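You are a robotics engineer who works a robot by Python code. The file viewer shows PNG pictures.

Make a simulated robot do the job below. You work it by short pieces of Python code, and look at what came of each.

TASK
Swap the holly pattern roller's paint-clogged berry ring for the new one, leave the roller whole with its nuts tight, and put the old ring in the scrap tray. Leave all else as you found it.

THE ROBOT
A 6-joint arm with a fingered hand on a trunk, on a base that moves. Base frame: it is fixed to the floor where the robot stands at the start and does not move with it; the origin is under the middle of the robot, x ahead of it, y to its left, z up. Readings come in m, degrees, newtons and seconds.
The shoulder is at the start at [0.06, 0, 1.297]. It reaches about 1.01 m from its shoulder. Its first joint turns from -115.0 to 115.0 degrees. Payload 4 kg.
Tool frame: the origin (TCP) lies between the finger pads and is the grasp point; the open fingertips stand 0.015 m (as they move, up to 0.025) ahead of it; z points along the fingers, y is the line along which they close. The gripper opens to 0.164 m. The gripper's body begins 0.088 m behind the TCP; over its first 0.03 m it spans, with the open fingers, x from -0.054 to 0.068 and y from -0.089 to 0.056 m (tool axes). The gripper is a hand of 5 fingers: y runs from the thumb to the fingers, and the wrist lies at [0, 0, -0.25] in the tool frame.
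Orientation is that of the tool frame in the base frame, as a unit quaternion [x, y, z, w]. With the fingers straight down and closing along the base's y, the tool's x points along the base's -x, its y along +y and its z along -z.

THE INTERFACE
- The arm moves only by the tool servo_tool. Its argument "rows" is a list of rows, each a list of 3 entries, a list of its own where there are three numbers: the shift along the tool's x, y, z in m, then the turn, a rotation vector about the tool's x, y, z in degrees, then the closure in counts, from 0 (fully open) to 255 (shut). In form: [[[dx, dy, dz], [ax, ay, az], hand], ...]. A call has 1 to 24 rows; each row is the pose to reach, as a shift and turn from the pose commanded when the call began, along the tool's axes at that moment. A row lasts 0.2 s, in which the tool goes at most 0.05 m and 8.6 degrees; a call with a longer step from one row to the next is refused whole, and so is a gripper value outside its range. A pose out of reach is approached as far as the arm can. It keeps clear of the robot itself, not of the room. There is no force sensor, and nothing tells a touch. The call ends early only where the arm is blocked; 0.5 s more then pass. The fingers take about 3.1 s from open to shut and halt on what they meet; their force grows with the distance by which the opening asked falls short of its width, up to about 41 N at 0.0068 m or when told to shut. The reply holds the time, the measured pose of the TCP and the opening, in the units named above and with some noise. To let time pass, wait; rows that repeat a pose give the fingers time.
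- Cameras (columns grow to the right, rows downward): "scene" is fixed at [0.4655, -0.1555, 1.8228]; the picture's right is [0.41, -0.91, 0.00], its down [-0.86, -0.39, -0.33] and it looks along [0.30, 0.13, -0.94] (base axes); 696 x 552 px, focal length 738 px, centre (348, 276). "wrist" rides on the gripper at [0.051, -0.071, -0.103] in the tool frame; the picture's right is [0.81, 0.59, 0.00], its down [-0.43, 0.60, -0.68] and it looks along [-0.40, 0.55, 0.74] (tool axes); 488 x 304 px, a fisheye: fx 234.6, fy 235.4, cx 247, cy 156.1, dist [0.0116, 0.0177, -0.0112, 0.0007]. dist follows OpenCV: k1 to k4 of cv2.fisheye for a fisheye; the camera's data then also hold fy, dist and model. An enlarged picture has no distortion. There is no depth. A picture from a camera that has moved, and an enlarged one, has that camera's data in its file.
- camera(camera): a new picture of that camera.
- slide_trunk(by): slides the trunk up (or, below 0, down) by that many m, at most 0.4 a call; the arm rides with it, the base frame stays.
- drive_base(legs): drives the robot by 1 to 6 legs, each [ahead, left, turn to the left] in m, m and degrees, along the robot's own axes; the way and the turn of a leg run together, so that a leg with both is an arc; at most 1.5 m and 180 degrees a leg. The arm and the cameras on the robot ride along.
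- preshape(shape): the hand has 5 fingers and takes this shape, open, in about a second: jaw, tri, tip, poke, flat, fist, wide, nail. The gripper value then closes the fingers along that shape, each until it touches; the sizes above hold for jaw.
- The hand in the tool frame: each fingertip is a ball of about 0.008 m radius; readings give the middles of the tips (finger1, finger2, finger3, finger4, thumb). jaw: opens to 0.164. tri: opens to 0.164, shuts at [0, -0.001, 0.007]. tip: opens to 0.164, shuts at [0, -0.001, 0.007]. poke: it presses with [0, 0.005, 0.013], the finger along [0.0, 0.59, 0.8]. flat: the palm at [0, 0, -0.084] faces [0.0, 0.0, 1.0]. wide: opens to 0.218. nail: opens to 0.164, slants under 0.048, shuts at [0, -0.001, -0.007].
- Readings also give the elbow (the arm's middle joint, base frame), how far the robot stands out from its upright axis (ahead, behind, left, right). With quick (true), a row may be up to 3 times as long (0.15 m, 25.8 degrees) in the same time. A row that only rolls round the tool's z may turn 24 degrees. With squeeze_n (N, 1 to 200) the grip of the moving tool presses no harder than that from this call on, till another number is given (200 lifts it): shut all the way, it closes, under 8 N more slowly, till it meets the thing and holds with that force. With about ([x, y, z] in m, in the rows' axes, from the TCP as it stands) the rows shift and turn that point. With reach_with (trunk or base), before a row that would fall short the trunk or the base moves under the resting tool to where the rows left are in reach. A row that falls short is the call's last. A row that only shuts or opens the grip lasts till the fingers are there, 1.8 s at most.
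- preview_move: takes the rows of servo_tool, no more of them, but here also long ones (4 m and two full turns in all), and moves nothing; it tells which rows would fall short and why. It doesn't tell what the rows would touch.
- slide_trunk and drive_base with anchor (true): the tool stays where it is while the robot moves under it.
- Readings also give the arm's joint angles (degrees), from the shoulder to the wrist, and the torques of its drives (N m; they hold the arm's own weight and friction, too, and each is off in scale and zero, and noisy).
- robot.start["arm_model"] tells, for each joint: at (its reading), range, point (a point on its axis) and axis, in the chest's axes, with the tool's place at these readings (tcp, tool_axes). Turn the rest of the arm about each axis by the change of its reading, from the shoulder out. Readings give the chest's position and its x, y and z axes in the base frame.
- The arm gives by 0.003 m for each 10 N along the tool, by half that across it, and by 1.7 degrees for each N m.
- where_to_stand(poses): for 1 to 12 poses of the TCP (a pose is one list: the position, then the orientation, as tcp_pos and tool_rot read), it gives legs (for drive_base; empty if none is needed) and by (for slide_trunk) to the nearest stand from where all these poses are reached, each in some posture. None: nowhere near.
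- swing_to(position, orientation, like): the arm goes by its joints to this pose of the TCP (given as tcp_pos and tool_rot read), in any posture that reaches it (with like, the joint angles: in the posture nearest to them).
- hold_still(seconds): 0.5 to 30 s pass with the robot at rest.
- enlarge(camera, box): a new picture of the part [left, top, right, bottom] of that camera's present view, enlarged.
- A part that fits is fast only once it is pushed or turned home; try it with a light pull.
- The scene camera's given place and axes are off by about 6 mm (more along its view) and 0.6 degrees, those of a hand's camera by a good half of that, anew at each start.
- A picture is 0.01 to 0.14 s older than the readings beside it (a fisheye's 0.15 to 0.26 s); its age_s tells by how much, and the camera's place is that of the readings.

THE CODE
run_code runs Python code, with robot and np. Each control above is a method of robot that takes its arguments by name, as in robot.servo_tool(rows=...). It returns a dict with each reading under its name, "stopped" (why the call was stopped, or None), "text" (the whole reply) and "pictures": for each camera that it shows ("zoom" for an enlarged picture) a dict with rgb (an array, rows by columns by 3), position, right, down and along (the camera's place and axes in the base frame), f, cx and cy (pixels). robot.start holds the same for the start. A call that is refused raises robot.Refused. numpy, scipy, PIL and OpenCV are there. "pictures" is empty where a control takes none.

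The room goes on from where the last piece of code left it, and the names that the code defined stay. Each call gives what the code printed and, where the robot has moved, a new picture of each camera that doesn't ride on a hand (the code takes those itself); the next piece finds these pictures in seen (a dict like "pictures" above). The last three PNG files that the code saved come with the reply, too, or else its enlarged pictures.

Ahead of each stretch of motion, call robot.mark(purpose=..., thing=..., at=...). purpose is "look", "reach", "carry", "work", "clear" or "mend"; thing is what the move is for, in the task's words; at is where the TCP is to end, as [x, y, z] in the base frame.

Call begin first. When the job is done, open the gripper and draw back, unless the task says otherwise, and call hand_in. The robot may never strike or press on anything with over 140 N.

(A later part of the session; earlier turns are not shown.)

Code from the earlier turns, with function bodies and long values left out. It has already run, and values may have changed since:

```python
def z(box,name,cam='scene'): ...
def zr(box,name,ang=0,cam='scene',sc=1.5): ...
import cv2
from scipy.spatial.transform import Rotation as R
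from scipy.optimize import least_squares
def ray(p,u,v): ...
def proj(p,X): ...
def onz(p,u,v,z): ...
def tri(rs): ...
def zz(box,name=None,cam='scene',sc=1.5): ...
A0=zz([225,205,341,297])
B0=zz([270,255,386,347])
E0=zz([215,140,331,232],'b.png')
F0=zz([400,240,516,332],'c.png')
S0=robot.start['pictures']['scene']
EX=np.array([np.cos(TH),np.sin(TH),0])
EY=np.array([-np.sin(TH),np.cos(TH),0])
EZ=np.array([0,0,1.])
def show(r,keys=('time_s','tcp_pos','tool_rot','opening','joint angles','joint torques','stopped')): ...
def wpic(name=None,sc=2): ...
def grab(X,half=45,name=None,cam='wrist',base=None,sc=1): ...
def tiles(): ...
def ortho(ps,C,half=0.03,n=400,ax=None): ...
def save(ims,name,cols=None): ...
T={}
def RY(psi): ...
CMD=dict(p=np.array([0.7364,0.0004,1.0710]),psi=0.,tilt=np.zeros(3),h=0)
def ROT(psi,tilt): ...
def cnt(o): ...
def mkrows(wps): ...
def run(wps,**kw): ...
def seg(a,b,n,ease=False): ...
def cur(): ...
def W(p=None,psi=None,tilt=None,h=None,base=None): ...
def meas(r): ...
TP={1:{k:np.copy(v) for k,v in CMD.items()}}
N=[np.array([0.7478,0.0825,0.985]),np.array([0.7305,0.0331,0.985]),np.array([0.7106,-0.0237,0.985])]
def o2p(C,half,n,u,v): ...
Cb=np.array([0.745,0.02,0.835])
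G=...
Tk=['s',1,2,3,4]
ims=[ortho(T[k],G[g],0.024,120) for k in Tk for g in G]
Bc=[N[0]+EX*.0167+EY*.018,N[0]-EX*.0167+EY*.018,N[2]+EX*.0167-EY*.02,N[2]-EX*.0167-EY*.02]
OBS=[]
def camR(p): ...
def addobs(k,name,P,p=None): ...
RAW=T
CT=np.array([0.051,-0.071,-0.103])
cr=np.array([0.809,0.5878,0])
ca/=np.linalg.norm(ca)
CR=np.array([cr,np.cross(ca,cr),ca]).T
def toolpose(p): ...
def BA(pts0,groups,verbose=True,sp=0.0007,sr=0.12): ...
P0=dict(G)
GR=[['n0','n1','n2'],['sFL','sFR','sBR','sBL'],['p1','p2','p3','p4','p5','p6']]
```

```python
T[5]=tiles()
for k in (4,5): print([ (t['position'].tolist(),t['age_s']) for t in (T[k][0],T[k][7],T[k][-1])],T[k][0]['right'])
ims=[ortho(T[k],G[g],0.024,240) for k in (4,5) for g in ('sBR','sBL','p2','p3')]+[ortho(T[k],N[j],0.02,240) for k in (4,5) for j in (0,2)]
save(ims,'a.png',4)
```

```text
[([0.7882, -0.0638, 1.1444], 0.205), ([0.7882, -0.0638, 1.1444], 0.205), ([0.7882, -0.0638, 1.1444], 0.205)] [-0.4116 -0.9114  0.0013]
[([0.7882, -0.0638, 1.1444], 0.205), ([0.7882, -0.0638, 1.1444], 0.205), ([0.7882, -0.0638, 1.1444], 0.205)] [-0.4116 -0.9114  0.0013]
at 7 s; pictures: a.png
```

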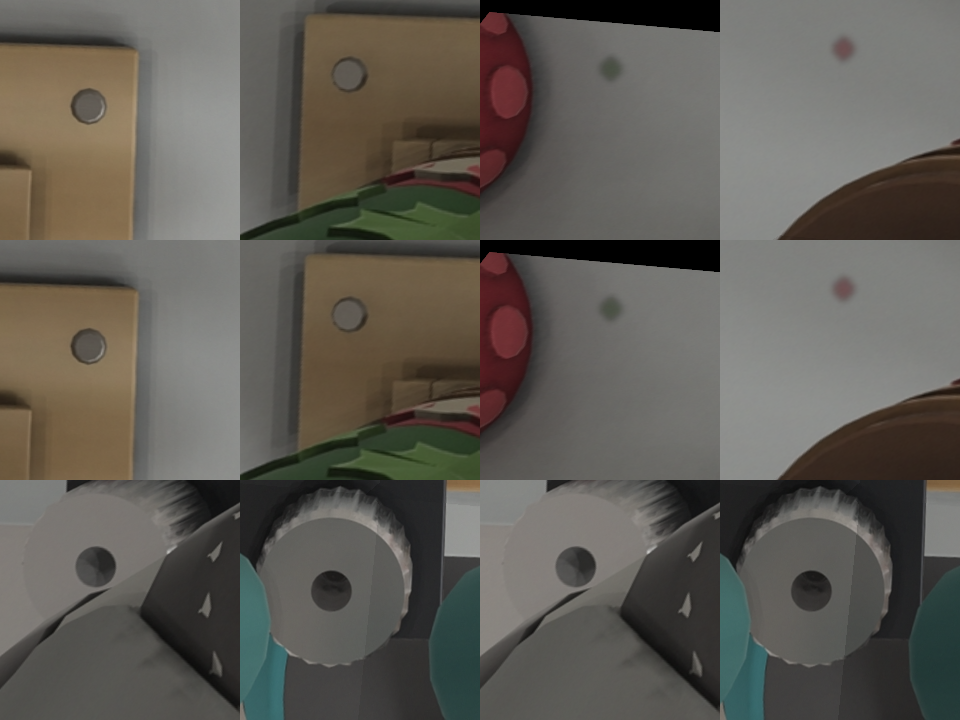

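```python
r=robot.hold_still(seconds=0.5);r['cmd']=TP[4];meas(r);print(r['fingertips'])
T[5]=tiles();TP[5]=TP[4]
print(T[5][0]['position'],T[5][0]['right'])
ims=[ortho(T[k],G[g],0.024,240) for k in (4,5) for g in ('sBR','sBL','p2','p3')]+[ortho(T[k],N[j],0.02,240) for k in (4,5) for j in (0,2)]
save(ims,'a.png',4)
p=zz([170,70,320,220],'b.png',cam='wrist',sc=2);FT5=p
```

```text
t 7.4 cmd [ 0.709 -0.025  1.04 ] 258.0 dp mm [ 0.1 -2.1  0.3] drot [-0.16 -0.02 -0.02] open 0.0367 j7 164.3 tq [-0.21, -16.99, -0.04, -6.11, -0.17, -0.05, 0.02]
[[0.0227, -0.0072, 0.0064], [0.0139, 0.0189, 0.0046], [-0.0147, 0.0194, 0.0055], [-0.0232, -0.0079, 0.0058], [0.0001, -0.0251, 0.0063]]
[ 0.7894 -0.0637  1.1448] [-0.4067 -0.9136 -0.0002]
at 7 s; pictures: scene, a.png, b.png
```

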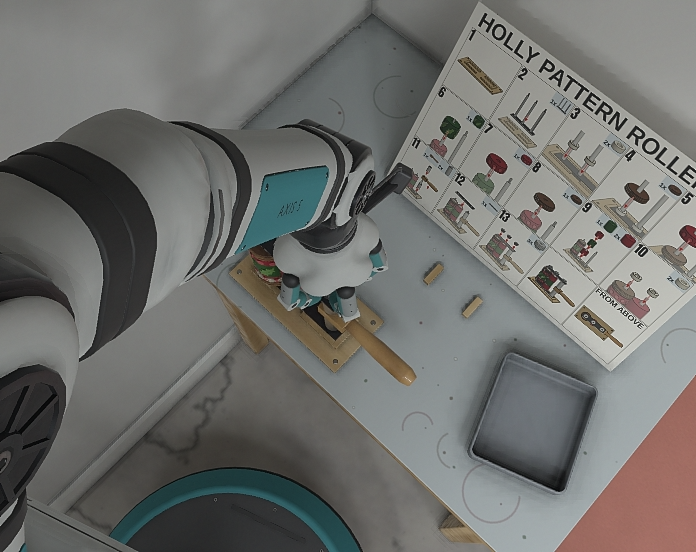

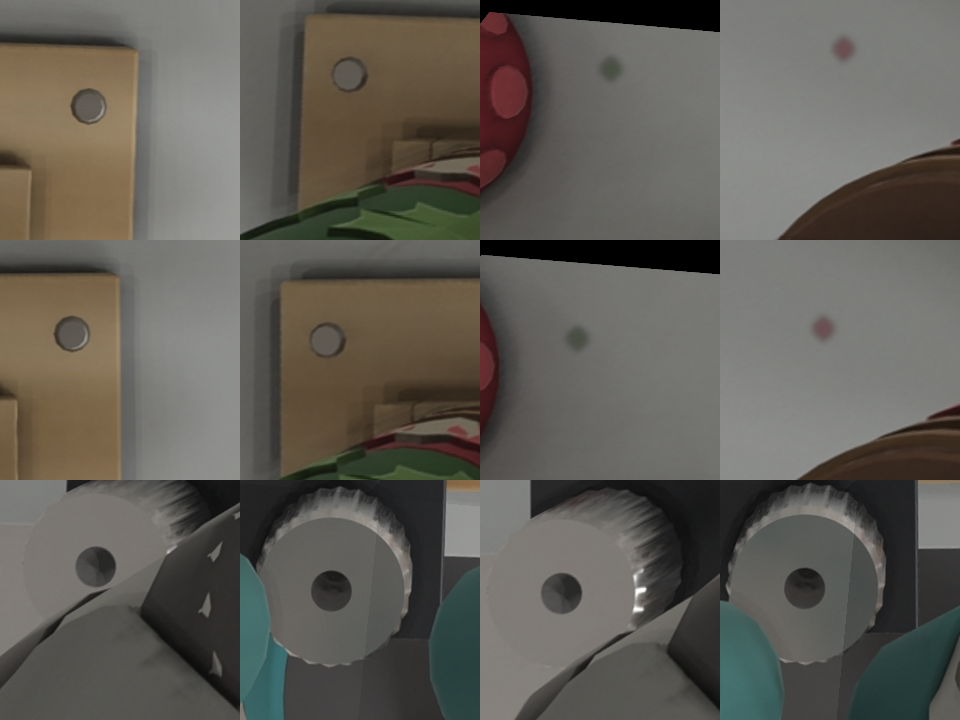

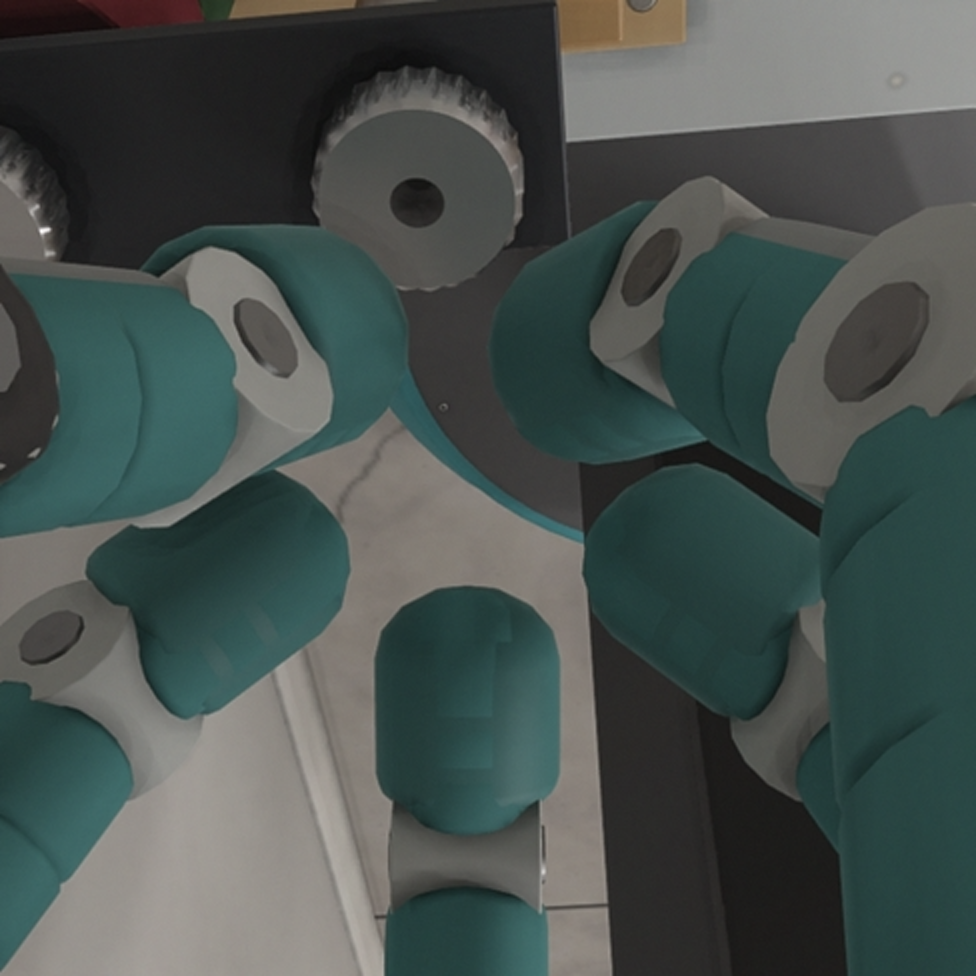

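```python
for g,uv in dict(sBR=(72,93.5),sBL=(87.5,100),p2=(97,98.5),p3=(103,88)).items(): addobs(5,g,o2p(G[g],.024,240,*uv))
addobs(4,'sBL',o2p(G['sBL'],.024,240,109,74))
addobs(5,'n0',o2p(N[0],.02,240,81.5,113.5));addobs(5,'n2',o2p(N[2],.02,240,84.5,108))
LOOSE={3,4}
def BA(pts0,groups,verbose=True,sp=0.0007,sr=0.15,extra=None):
    names=sorted({o[1] for o in OBS});views=sorted({o[0] for o in OBS if o[0]!='s'},key=str)
    def unpack(x):
        return x[:6],x[6:12],{k:x[12+6*i:18+6*i] for i,k in enumerate(views)},{n:x[12+6*len(views)+3*i:][:3] for i,n in enumerate(names)}
    TPs={k:toolpose(RAW[k][0]) for k in views}
    def cams(w,s,dv):
        out={'s':(S0['position']+s[:3],R.from_rotvec(s[3:]).as_matrix()@camR(S0))}
        for k in views:
            t,Rt=TPs[k];Rt=R.from_rotvec(dv[k][3:]).as_matrix()@Rt;t=t+dv[k][:3]
            out[k]=(t+Rt@(CT+w[:3]),Rt@R.from_rotvec(w[3:]).as_matrix()@CR)
        return out
    def res(x):
        w,s,dv,P=unpack(x);C=cams(w,s,dv);e=[]
        for k,n,d in OBS:
            o,Rc=C[k];v=P[n]-o;v/=np.linalg.norm(v)
            e+=list(np.cross(v,Rc@d)/(0.0003 if k=='s' else 0.0008))
        e+=list(w[:3]/.003)+list(w[3:]/np.radians(.35))+list(s[:3]/.007)+list(s[3:]/np.radians(.6))
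        for k in views:e+=list(dv[k][:3]/(sp*(1.5 if k in LOOSE else 1)))+list(dv[k][3:]/np.radians([sr,sr,5 if k in LOOSE else sr]))
        for g in groups:
            zs=np.array([P[n][2] for n in g if n in P]);e+=list((zs-zs.mean())/.0002)
        if extra: e+=list(extra(w,s,P,C))
        return np.array(e)
    x0=np.concatenate([np.zeros(12+6*len(views))]+[pts0[n] for n in names])
    so=least_squares(res,x0,x_scale=0.001,loss='soft_l1')
    w,s,dv,P=unpack(so.x)
    cov=np.linalg.inv(so.jac.T@so.jac);sw,ss,sdv,sP=unpack(np.sqrt(np.diag(cov)))
    if verbose:
        print('cost',so.cost,'wrist',w[:3]*1000,np.degrees(w[3:]),'+-',sw[:3]*1000,np.degrees(sw[3:]));print('scene',s[:3]*1000,np.degrees(s[3:]))
        for k in views:print(k,dv[k][:3]*1000,np.degrees(dv[k][3:]))
        for n in names:print(n,P[n],sP[n]*1000)
    return w,s,dv,P,cams(w,s,dv)
w,s,dv,P,CAM=BA(P0,GR)
def tcam(p,w):
    q=dict(p);Rc=R.from_rotvec(w[3:]).as_matrix()@CR
    q.update(position=CT+w[:3],right=Rc[:,0],down=Rc[:,1],along=Rc[:,2]);return q
def circ(C,r,n=60,ax=None):
    a=np.linspace(0,2*np.pi,n);ex,ey=ax if ax is not None else (np.array([1,0,0.]),np.array([0,1,0.]))
    return np.array(C)+r*(np.cos(a)[:,None]*ex+np.sin(a)[:,None]*ey)
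def draw(im,p,pts,col=(255,255,0)):
    uv=proj(p,pts);cv2.polylines(im,[np.round((uv-.5)*16).astype(np.int32)],False,col,1,cv2.LINE_AA,4)
def ball(im,p,C,r,col=(255,255,0)):
    d=np.array(C)-p['position'];d/=np.linalg.norm(d);e1=np.cross(d,p['down']);e1/=np.linalg.norm(e1)
    draw(im,p,circ(C,r,ax=(e1,np.cross(d,e1))),col)
im=FT5['rgb'].copy();q=tcam(FT5,w)
for t in r['fingertips']: ball(im,q,t,0.008)
save(im,'a.png')
```

```text
cost 9.722953989583399 wrist [ 6.877  -1.4816 -0.3444] [0.0737 0.1286 0.1252] +- [0.9346 0.8903 2.9813] [0.1049 0.1061 0.3215]
scene [ 6.4801 -5.5186 -1.7765] [ 0.2296 -0.0588  0.1855]
1 [-0.5814 -0.2296  0.8385] [ 0.0444  0.0025 -0.0028]
2 [ 0.6142  0.104  -0.2513] [-0.0255  0.0904  0.0086]
3 [-0.8411  0.0286  0.4839] [-0.0908 -0.0623  2.3527]
4 [ 0.987   0.2072 -0.0501] [ 0.1847 -0.1445  2.3093]
5 [-0.0906  0.0557 -0.6026] [-0.106   0.0566 -0.0373]
n0 [0.7544 0.0812 0.9843] [0.844  1.1637 4.0365]
n1 [0.7373 0.0317 0.9843] [0.616  0.6574 4.039 ]
n2 [ 0.7175 -0.0253  0.9843] [0.5129 0.405  4.0337]
p1 [ 0.7693 -0.136   0.8189] [1.0519 1.4135 5.4861]
p2 [0.8628 0.1195 0.8189] [1.8356 1.765  5.4865]
p3 [0.8017 0.1802 0.8189] [1.5691 2.2435 5.4847]
p4 [0.9275 0.1101 0.8189] [2.4447 1.895  5.4867]
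p5 [ 0.8268 -0.1463  0.8189] [1.4844 1.6131 5.487 ]
p6 [ 0.6623 -0.0983  0.8189] [1.0137 1.0821 5.4845]
sBL [0.803  0.1052 0.8252] [1.2922 1.5144 5.41  ]
sBR [ 0.7405 -0.075   0.8252] [0.7014 0.8114 5.4079]
sFL [0.7307 0.1304 0.8252] [1.0587 1.6675 5.4088]
sFR [ 0.668  -0.0499  0.8252] [0.8656 0.6993 5.4055]
at 7 s; pictures: a.png
```

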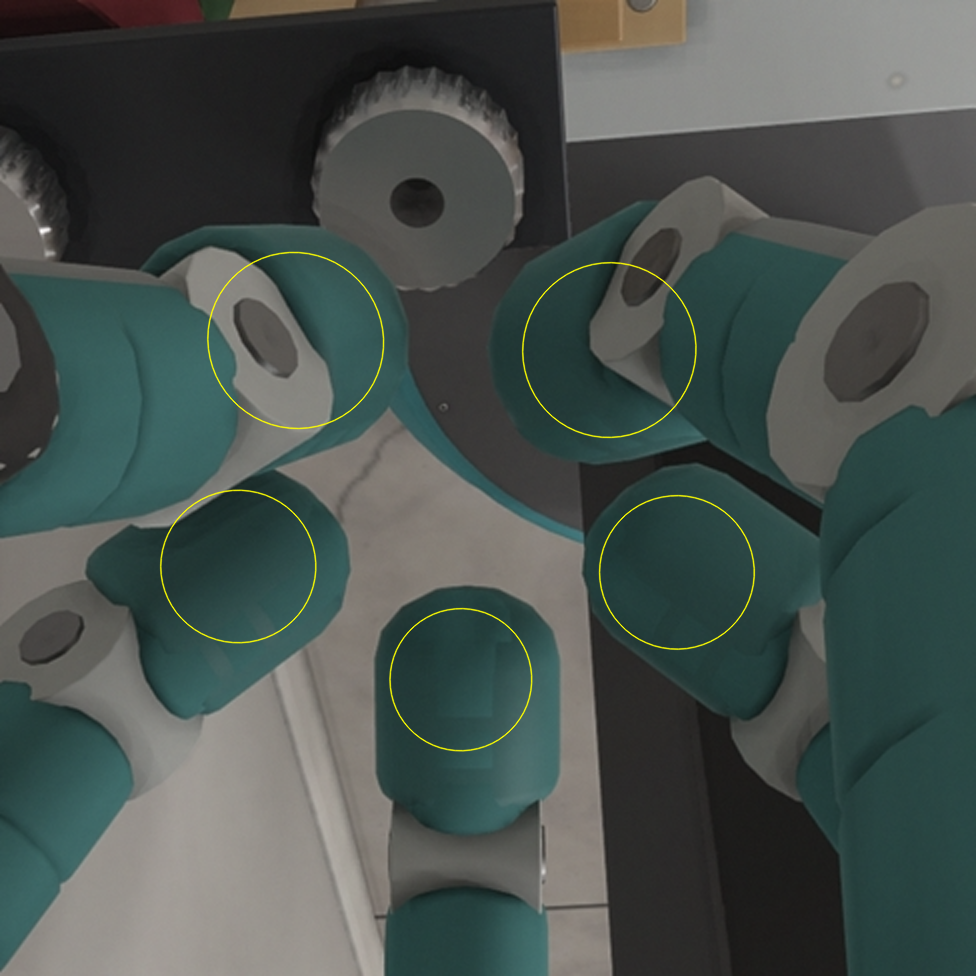

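```python
def fix(p,k=None):
    q=dict(p)
    if k is not None and k in CAM: o,Rc=CAM[k]
    else:
        t,Rt=toolpose(p);o=t+Rt@(CT+w[:3]);Rc=Rt@R.from_rotvec(w[3:]).as_matrix()@CR
    q.update(position=o,right=Rc[:,0],down=Rc[:,1],along=Rc[:,2]);return q
def F(k): return [fix(p,k) for p in RAW[k]]
NP=[P['n0'],P['n1'],P['n2']]
u=NP[0]-NP[2];print('line angle',np.degrees(np.arctan2(-u[0],u[1])))
def side(ps,C,rad,half,n,step=0.005,az=None):
    o=ps[0]['position'];d=o-C;d[2]=0;d/=np.linalg.norm(d)
    if az is not None:d=az
    ex=np.cross(EZ,d);Cc=np.array(C)+d*rad
    im=ortho(ps,Cc,half,n,ax=(ex,-EZ))
    for z in np.arange(np.ceil((C[2]-half)/step)*step,C[2]+half,step):
        v=int(round(n/2-(z-C[2])*n/2/half));cv2.line(im,(n//2-6,v),(n//2+6,v),(255,255,0),1);cv2.putText(im,'%.3f'%z,(2,v+4),0,0.4,(255,255,0),1)
    return im
c=NP[0].copy();c[2]=0.9
save([side(F(k),c,0.0265,0.085,680) for k in ('s',5)],'a.png')
c=NP[2].copy();c[2]=0.975
c1=NP[0].copy();c1[2]=0.975
save([side(F(k),cc,0.0132,0.02,400,0.002) for k,cc in ((1,c1),(2,c),(3,c),(5,c),(5,c1),('s',c1))],'b.png',3)
```

```text
line angle -19.124476943664835
at 7 s; pictures: a.png, b.png
```

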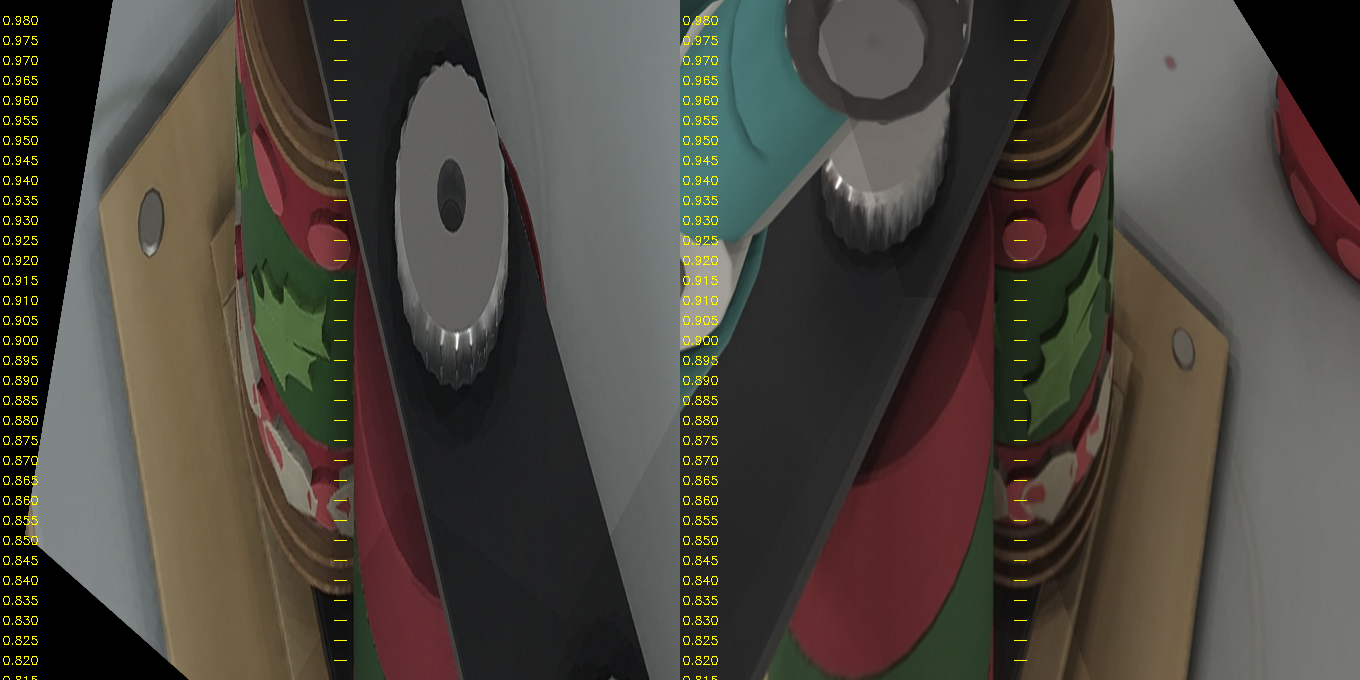

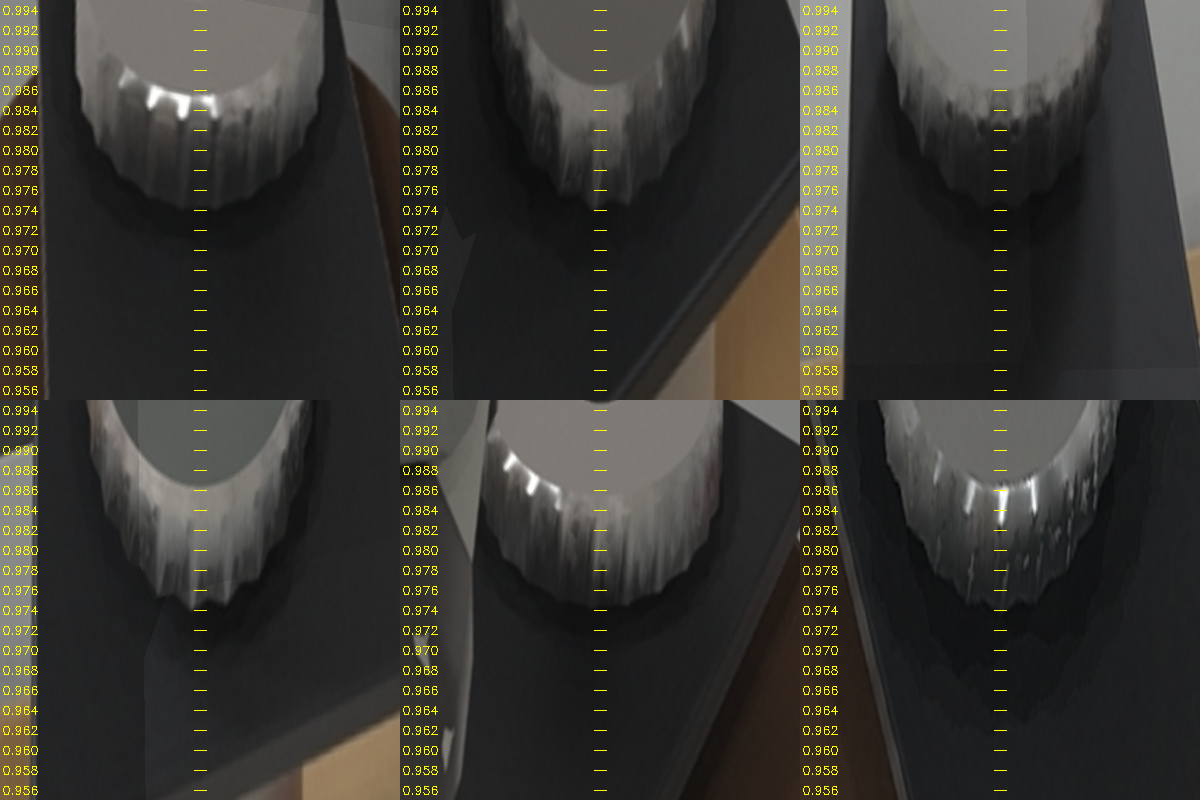

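```python
def truetool(k):
    t,Rt=toolpose(RAW[k][0]);return t+dv[k][:3]
print([(k,(truetool(k)-TP[k]['p'])*1000) for k in (1,2,3,4,5)])
off=truetool(5)-TP[5]['p']
def go(b,n,**kw):
    r=run(seg(cur(),b,n,True)+[b],**kw);meas(r);return r
tg=NP[2]-off;tg[2]=1.004
robot.mark(purpose='reach',thing='nut by the handle',at=[float(tg[0]),float(tg[1]),0.987])
r=go(W(tg,h=cnt(0.041)),5);print(r['fingertips'])
T[6]=tiles();TP[6]=r['cmd']
ims=[ortho(F(6),NP[j],0.02,240) for j in (0,1,2)]+[ortho(F(6),P[g],0.012,240) for g in ('sBR','sBL','p2','p3','sFR')]
save(ims,'a.png',4)
wpic('b.png')
print(toolpose(T[6][0])[0]-CMD['p'])
```

```text
[(1, array([-0.5468, -0.754 ,  0.2327])), (2, array([-0.0021, -2.2112,  0.7689])), (3, array([-1.5521, -2.7303,  0.3654])), (4, array([-0.0956, -3.0096,  1.6876])), (5, array([-0.279 , -3.2685,  1.7032]))]
t 8.9 cmd [ 0.7177 -0.022   1.004 ] 258.0 dp mm [-0.2 -0.8  0.9] drot [-0.16 -0.02 -0.18] open 0.042 j7 164.9 tq [-0.48, -18.37, -0.2, -5.34, -0.15, -0.14, 0.06]
[[0.0276, -0.0086, 0.007], [0.0173, 0.0232, 0.0067], [-0.0168, 0.0235, 0.0061], [-0.027, -0.0092, 0.0062], [-0.0004, -0.0285, 0.0065]]
[-0.0007 -0.0013  0.0006]
at 9 s; pictures: scene, a.png, b.png
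```

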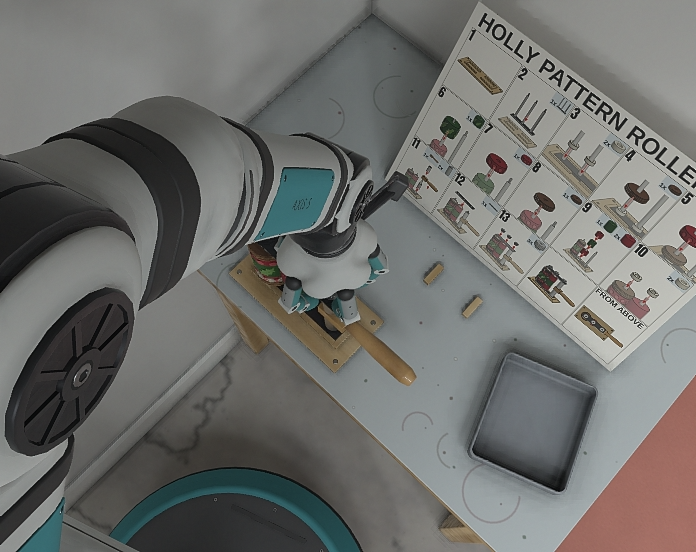

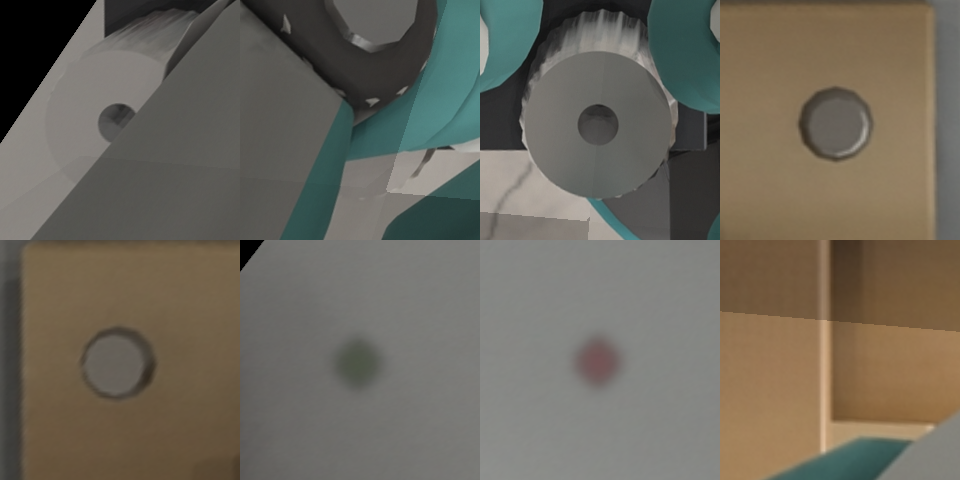

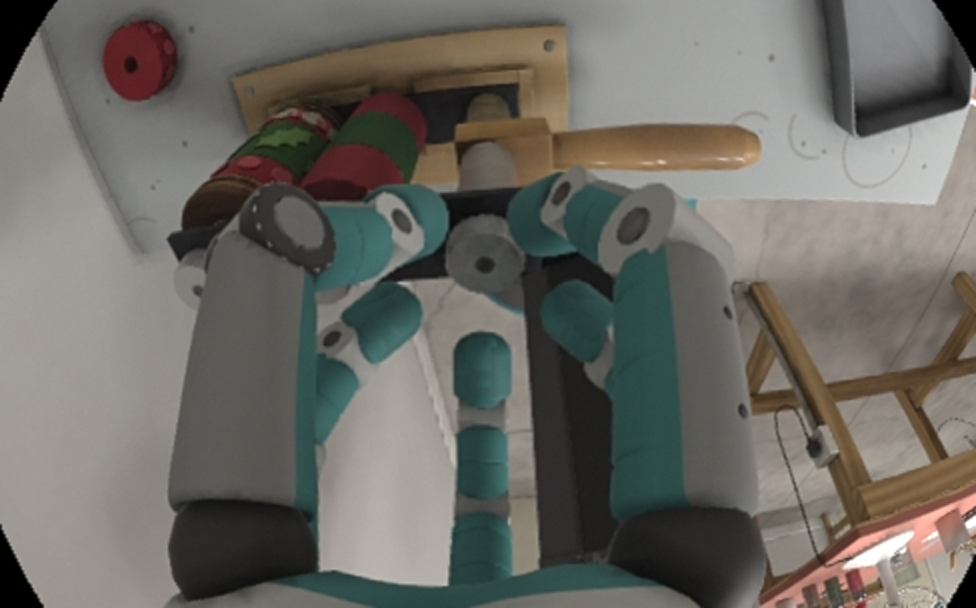

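```python
def addfix(k,name,Pt):
    p=F(k)[0];addobs(k,name,Pt,p)
for g,uv in dict(n2=(118,124.5),n0=(118.5,123)).items(): addfix(6,g,o2p(P[g],.02,240,*uv))
for g,uv in dict(sBR=(116,123.5),sBL=(118,123),p2=(118,123),p3=(117.5,122)).items(): addfix(6,g,o2p(P[g],.012,240,*uv))
w,s,dv,P,CAM=BA(P,GR)
NP=[P['n0'],P['n1'],P['n2']]
print('tool-nut',(truetool(6)-NP[2])*1000,'off',(truetool(6)-CMD['p'])*1000)
```

```text
cost 10.583241307440606 wrist [ 6.9328 -1.4734 -0.3783] [0.0762 0.1287 0.1182] +- [0.8382 0.802  2.9488] [0.0965 0.0985 0.3187]
scene [ 6.3784 -5.4223 -1.9846] [ 0.2315 -0.0639  0.1839]
1 [-0.6034 -0.1079  0.8026] [ 0.0412 -0.0028 -0.0127]
2 [ 0.547   0.0529 -0.2715] [-0.0138  0.0878  0.0029]
3 [-1.0649  0.0312  0.5348] [-0.0699 -0.0815  2.3537]
4 [ 0.7645  0.4092 -0.0709] [ 0.1708 -0.1738  2.2965]
5 [-0.2806  0.2419 -0.5929] [-0.1174  0.0354 -0.0475]
6 [ 0.3279 -0.3529  0.0167] [0.0296 0.0462 0.0258]
n0 [0.7543 0.0812 0.9844] [0.7901 1.0185 3.6783]
n1 [0.7371 0.0317 0.9845] [0.5745 0.579  3.6788]
n2 [ 0.7173 -0.0252  0.9845] [0.4763 0.3765 3.6755]
p1 [ 0.7692 -0.1359  0.819 ] [0.9798 1.2414 4.894 ]
p2 [0.8627 0.1195 0.819 ] [1.6351 1.5944 4.8934]
p3 [0.8016 0.1802 0.819 ] [1.4642 1.9759 4.8896]
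p4 [0.9274 0.1101 0.819 ] [2.1527 1.7509 4.894 ]
p5 [ 0.8267 -0.1462  0.819 ] [1.3379 1.4354 4.895 ]
p6 [ 0.6623 -0.0982  0.819 ] [0.9395 0.9688 4.8919]
sBL [0.8029 0.1053 0.8252] [1.1671 1.3375 4.8037]
sBR [ 0.7405 -0.0749  0.8252] [0.6423 0.7213 4.8007]
sFL [0.7306 0.1304 0.8252] [1.0259 1.4558 4.8024]
sFR [ 0.668  -0.0498  0.8253] [0.7959 0.6419 4.7996]
tool-nut [ 0.0541  1.5118 20.2018] off [-0.3494 -1.6723  0.6641]
at 9 s; pictures: none, as the robot has not moved
```

```python
tg=CMD['p']+np.array([0,-0.0011,-0.0177])
r=run(seg(cur(),W(tg),3,True)+[W(tg,h=cnt(0.018))]*1,squeeze_n=200)
meas(r);print(r['fingertips'])
def handpic(name=None,box=(190,90,300,200),sc=1.5): return zz(box,name,cam='wrist',sc=sc)
H1=handpic('a.png')
grab(NP[1],46,'b.png',cam='scene',sc=1.5);
```

```text
t 10.9 cmd [ 0.7177 -0.0231  0.9863] 258.0 dp mm [-1.8 -0.1 -1.7] drot [-0.16 -0.02 -0.18] open 0.0277 j7 164.6 tq [0.64, -19.21, -0.08, -5.96, -0.25, -0.12, 0.06]
[[0.0173, -0.0052, 0.0039], [0.0108, 0.0132, 0.0044], [-0.0105, 0.0131, 0.005], [-0.0171, -0.0048, 0.0047], [0.0007, -0.0175, 0.0047]]
at 11 s; pictures: scene, a.png, b.png
```

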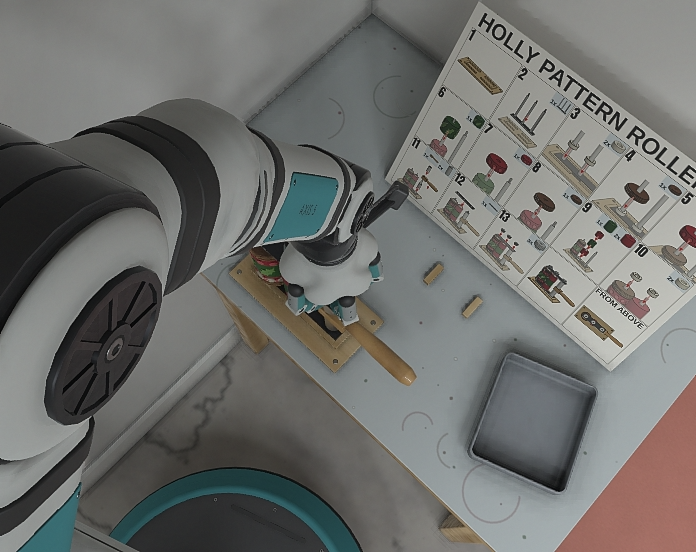

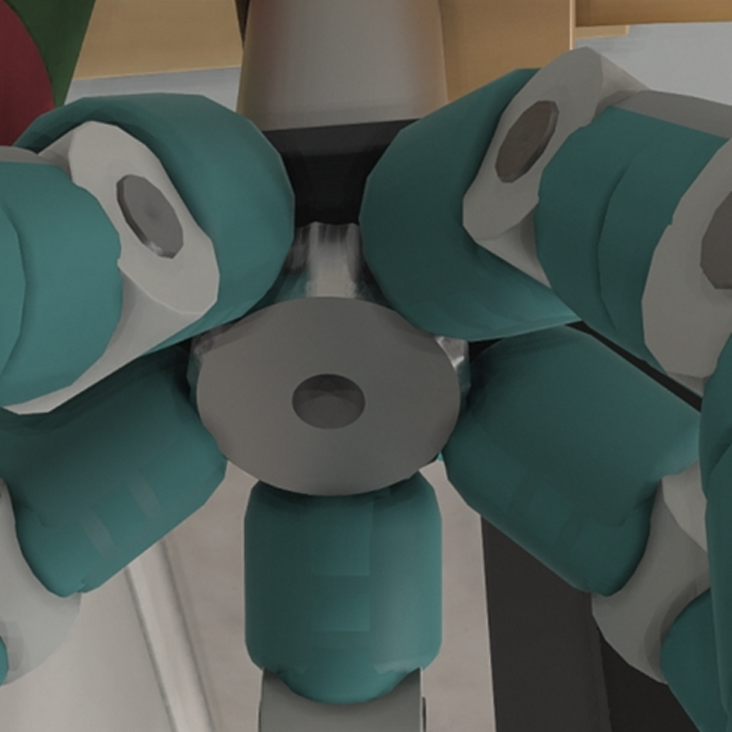

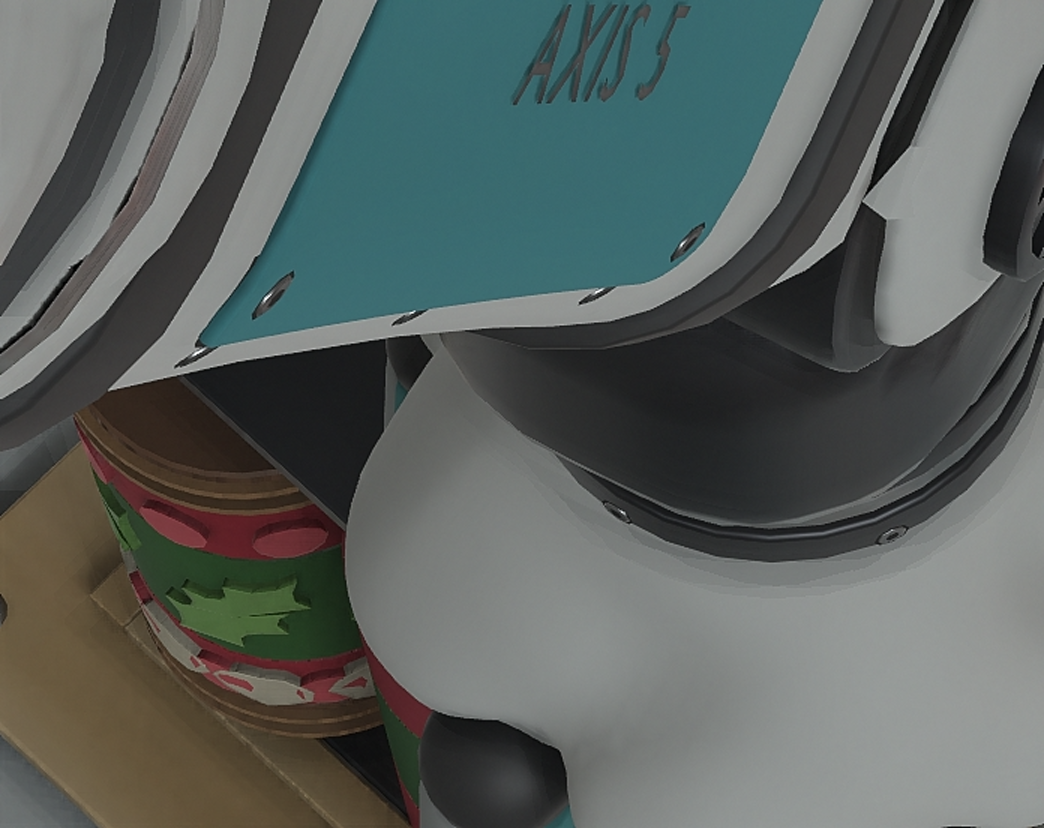

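```python
im=H1['rgb'].copy();q=tcam(H1,w)
for t in r['fingertips']: ball(im,q,t,0.008)
def inhand(p,u,v,zt):
    q=tcam(p,w);return onz(q,u,v,zt)
print(inhand(H1,328,401,0.0015),inhand(H1,328,401,0.000),np.linalg.norm(inhand(H1,197,398,0.0015)-inhand(H1,460,398,0.0015)))
robot.mark(purpose='work',thing='nut by the handle',at=[float(x) for x in CMD['p']])
r=run(seg(cur(),W(psi=258-22.5),3)+[W(psi=258-22.5)]);meas(r);print(r['fingertips'])
H2=handpic()
save([im,H2['rgb']],'a.png')
wpic('b.png');
```

```text
[ 0.0007 -0.002   0.0015] [ 0.0015 -0.003  -0.    ] 0.02435745564009947
t 11.9 cmd [ 0.7177 -0.0231  0.9863] 235.5 dp mm [-1.9  0.4 -1.8] drot [-0.15 -0.05  0.04] open 0.0291 j7 142.7 tq [-1.47, -20.24, -0.09, -5.96, 0.04, -0.11, -0.01]
[[0.0168, -0.0037, 0.0025], [0.01, 0.014, 0.004], [-0.0107, 0.0125, 0.0042], [-0.0158, -0.0052, 0.0043], [-0.0009, -0.0168, 0.0037]]
at 12 s; pictures: scene, a.png, b.png
```

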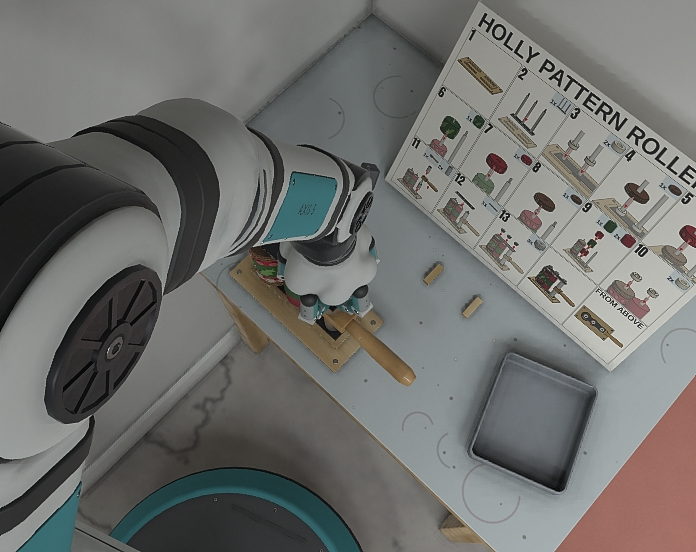

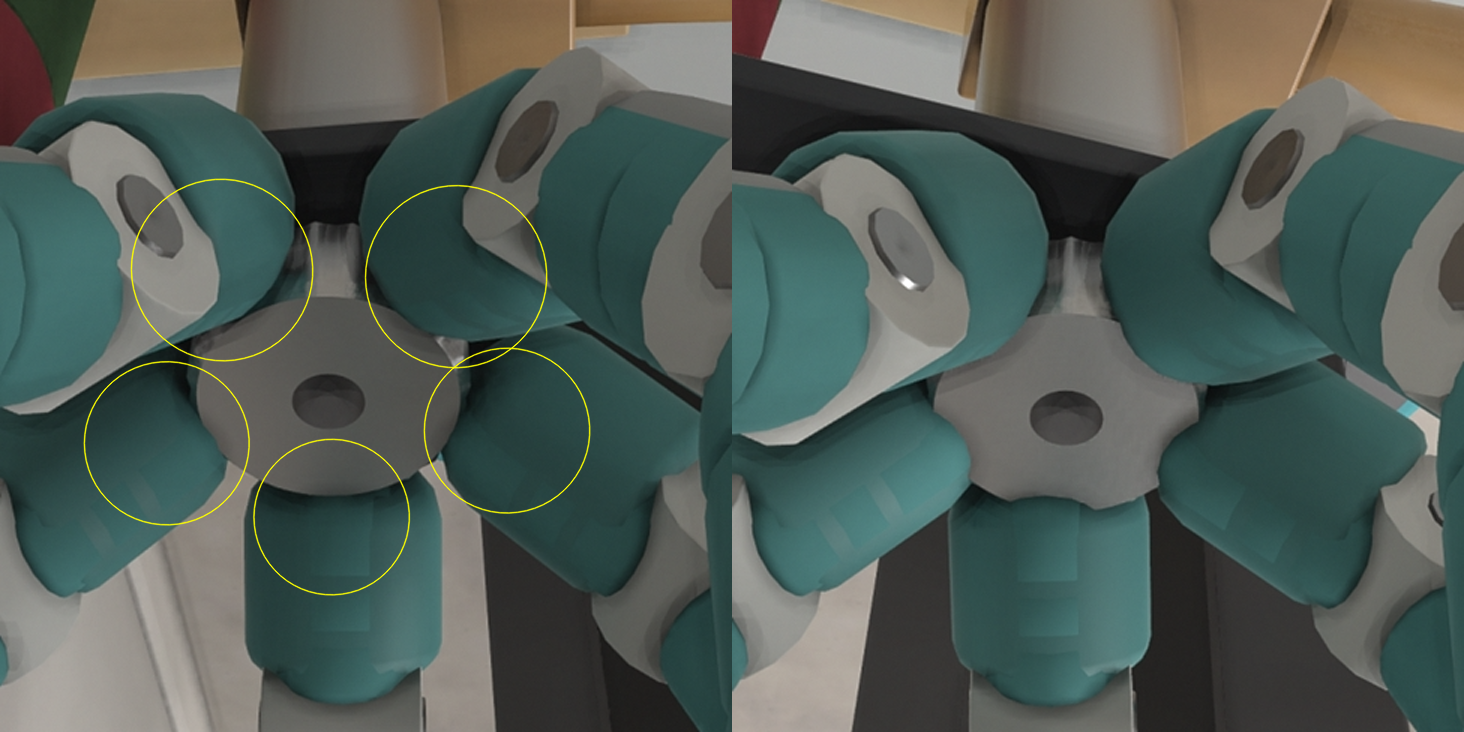

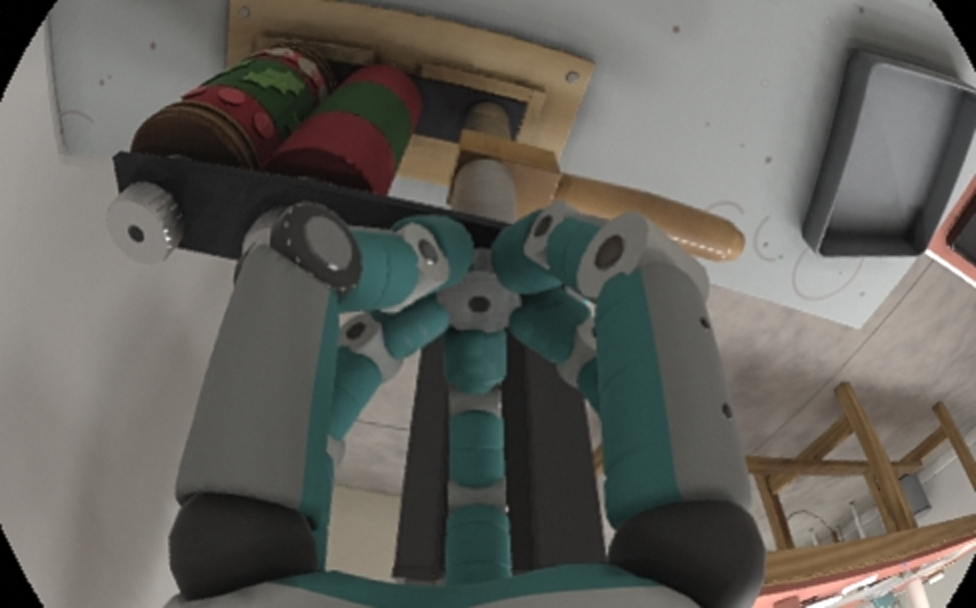

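```python
def spin(psi1,step=23.9,**kw):
    n=int(np.ceil(abs(psi1-CMD['psi'])/step));b=W(psi=psi1)
    r=run(seg(cur(),b,n)+[b],**kw);meas(r);return r
r=spin(78,squeeze_n=12);print(r['fingertips'])
H3=handpic();T[7]=tiles();TP[7]=r['cmd']
save([H2['rgb'],H3['rgb']],'a.png')
wpic('b.png');
ims=[ortho(F(7),NP[j],0.02,240) for j in (0,1,2)]+[ortho(F(7),P[g],0.012,240) for g in ('sFL','sFR','p1','p3','p6')]
save(ims,'c.png',4)
```

```text
t 13.9 cmd [ 0.7177 -0.0231  0.9863] 78.0 dp mm [-0.  -0.1  0.6] drot [ 0.18 -0.14 -0.18] open 0.0279 j7 -15.1 tq [-0.09, -17.9, -0.12, -4.61, -0.39, 0.54, 0.11]
[[0.0154, -0.0066, 0.004], [0.01, 0.014, 0.004], [-0.0097, 0.0152, 0.0055], [-0.018, -0.0054, 0.0045], [0.0005, -0.0186, 0.0047]]
at 14 s; pictures: scene, a.png, b.png, c.png
```

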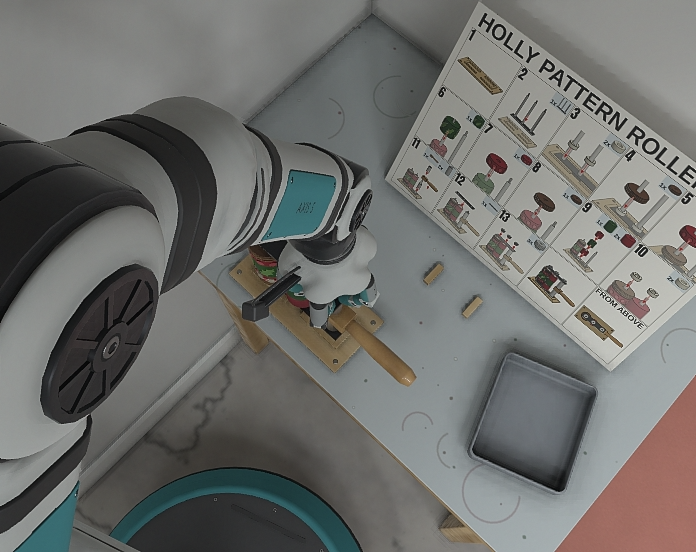

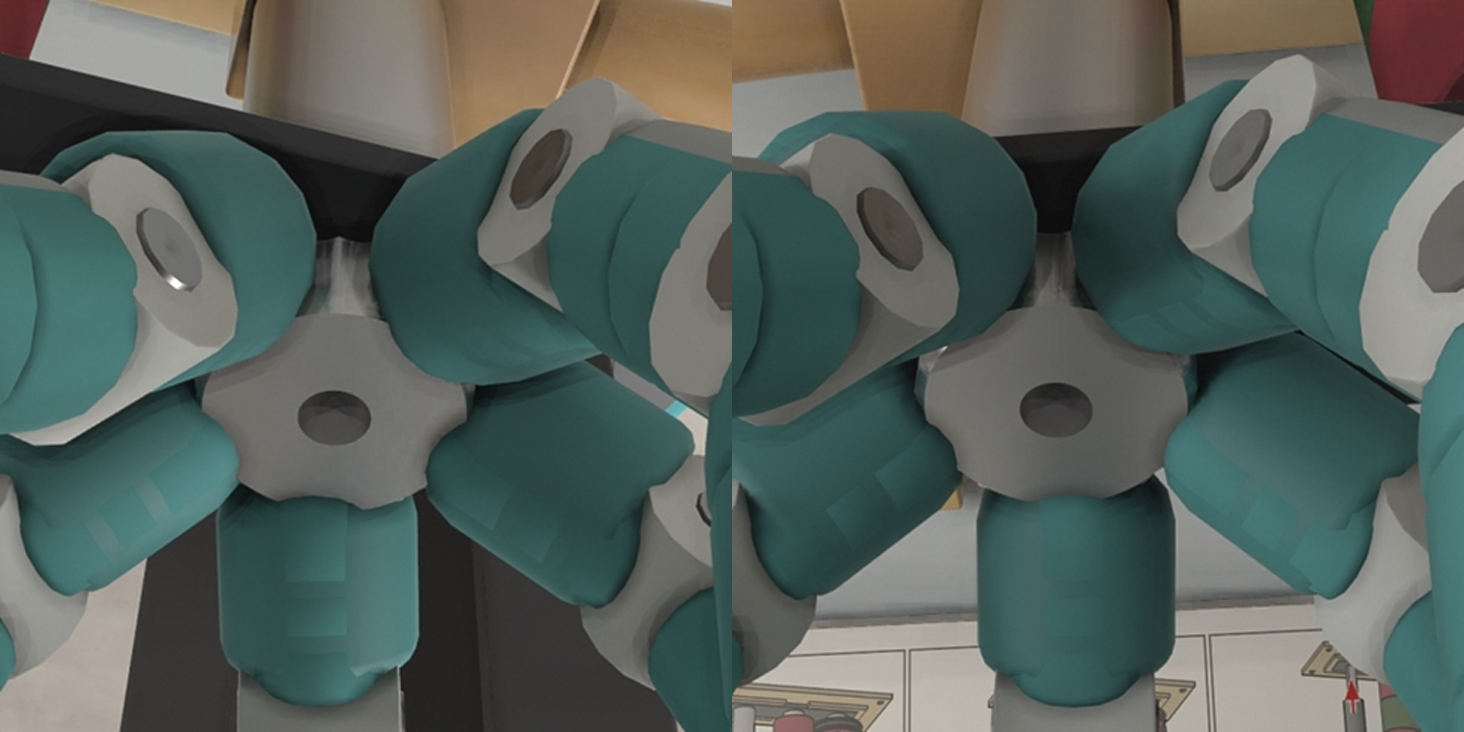

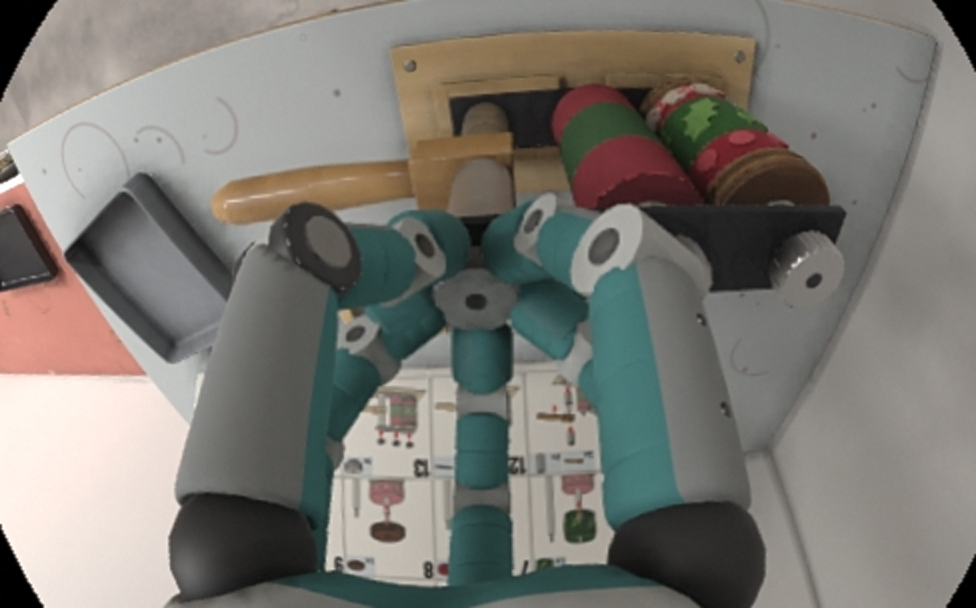

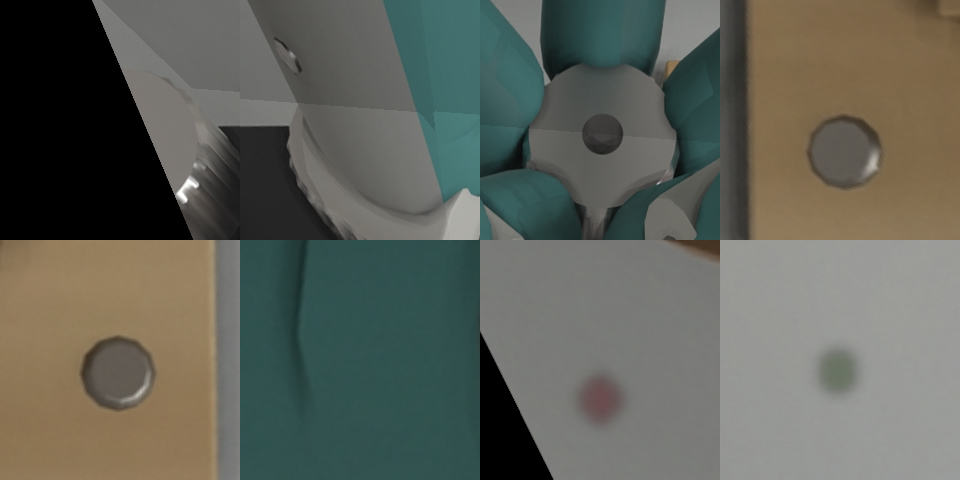

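```python
b=W(CMD['p']+[0.001,0,0.0005],psi=70)
wp=[b]+seg(b,W(psi=-72,base=b),6)
r=run(wp+[wp[-1]]);meas(r);print(r['fingertips'])
H4=handpic()
r=run([W(h=cnt(0.037))]);meas(r);print(r['fingertips'])
H5=handpic();T[8]=tiles();TP[8]=r['cmd']
save([H4['rgb'],H5['rgb']],'a.png')
wpic('b.png');
ims=[ortho(F(8),NP[j],0.02,240) for j in (0,1,2)]+[ortho(F(8),P[g],0.012,240) for g in ('sBL','sBR','p2','p3','p4')]
save(ims,'c.png',4)
```

```text
t 15.9 cmd [ 0.7187 -0.0231  0.9868] -72.0 dp mm [-1.2 -1.2  0.8] drot [-0.27  0.37  0.23] open 0.0284 j7 -164.3 tq [-0.35, -19.34, -0.13, -5.8, -0.15, -0.25, 0.08]
[[0.0191, -0.0055, 0.0049], [0.0113, 0.0149, 0.0038], [-0.0099, 0.0149, 0.0038], [-0.0167, -0.0058, 0.0036], [0.0005, -0.0186, 0.0047]]
t 17.5 cmd [ 0.7187 -0.0231  0.9868] -72.0 dp mm [-1.  -1.3  0.9] drot [-0.29  0.21  0.23] open 0.0353 j7 -164.4 tq [-0.29, -18.8, -0.16, -5.16, -0.15, -0.03, 0.08]
[[0.0228, -0.0081, 0.0055], [0.0146, 0.0195, 0.006], [-0.0138, 0.0183, 0.0063], [-0.0225, -0.0072, 0.0048], [-0.0001, -0.0246, 0.0059]]
at 17 s; pictures: scene, a.png, b.png, c.png
```

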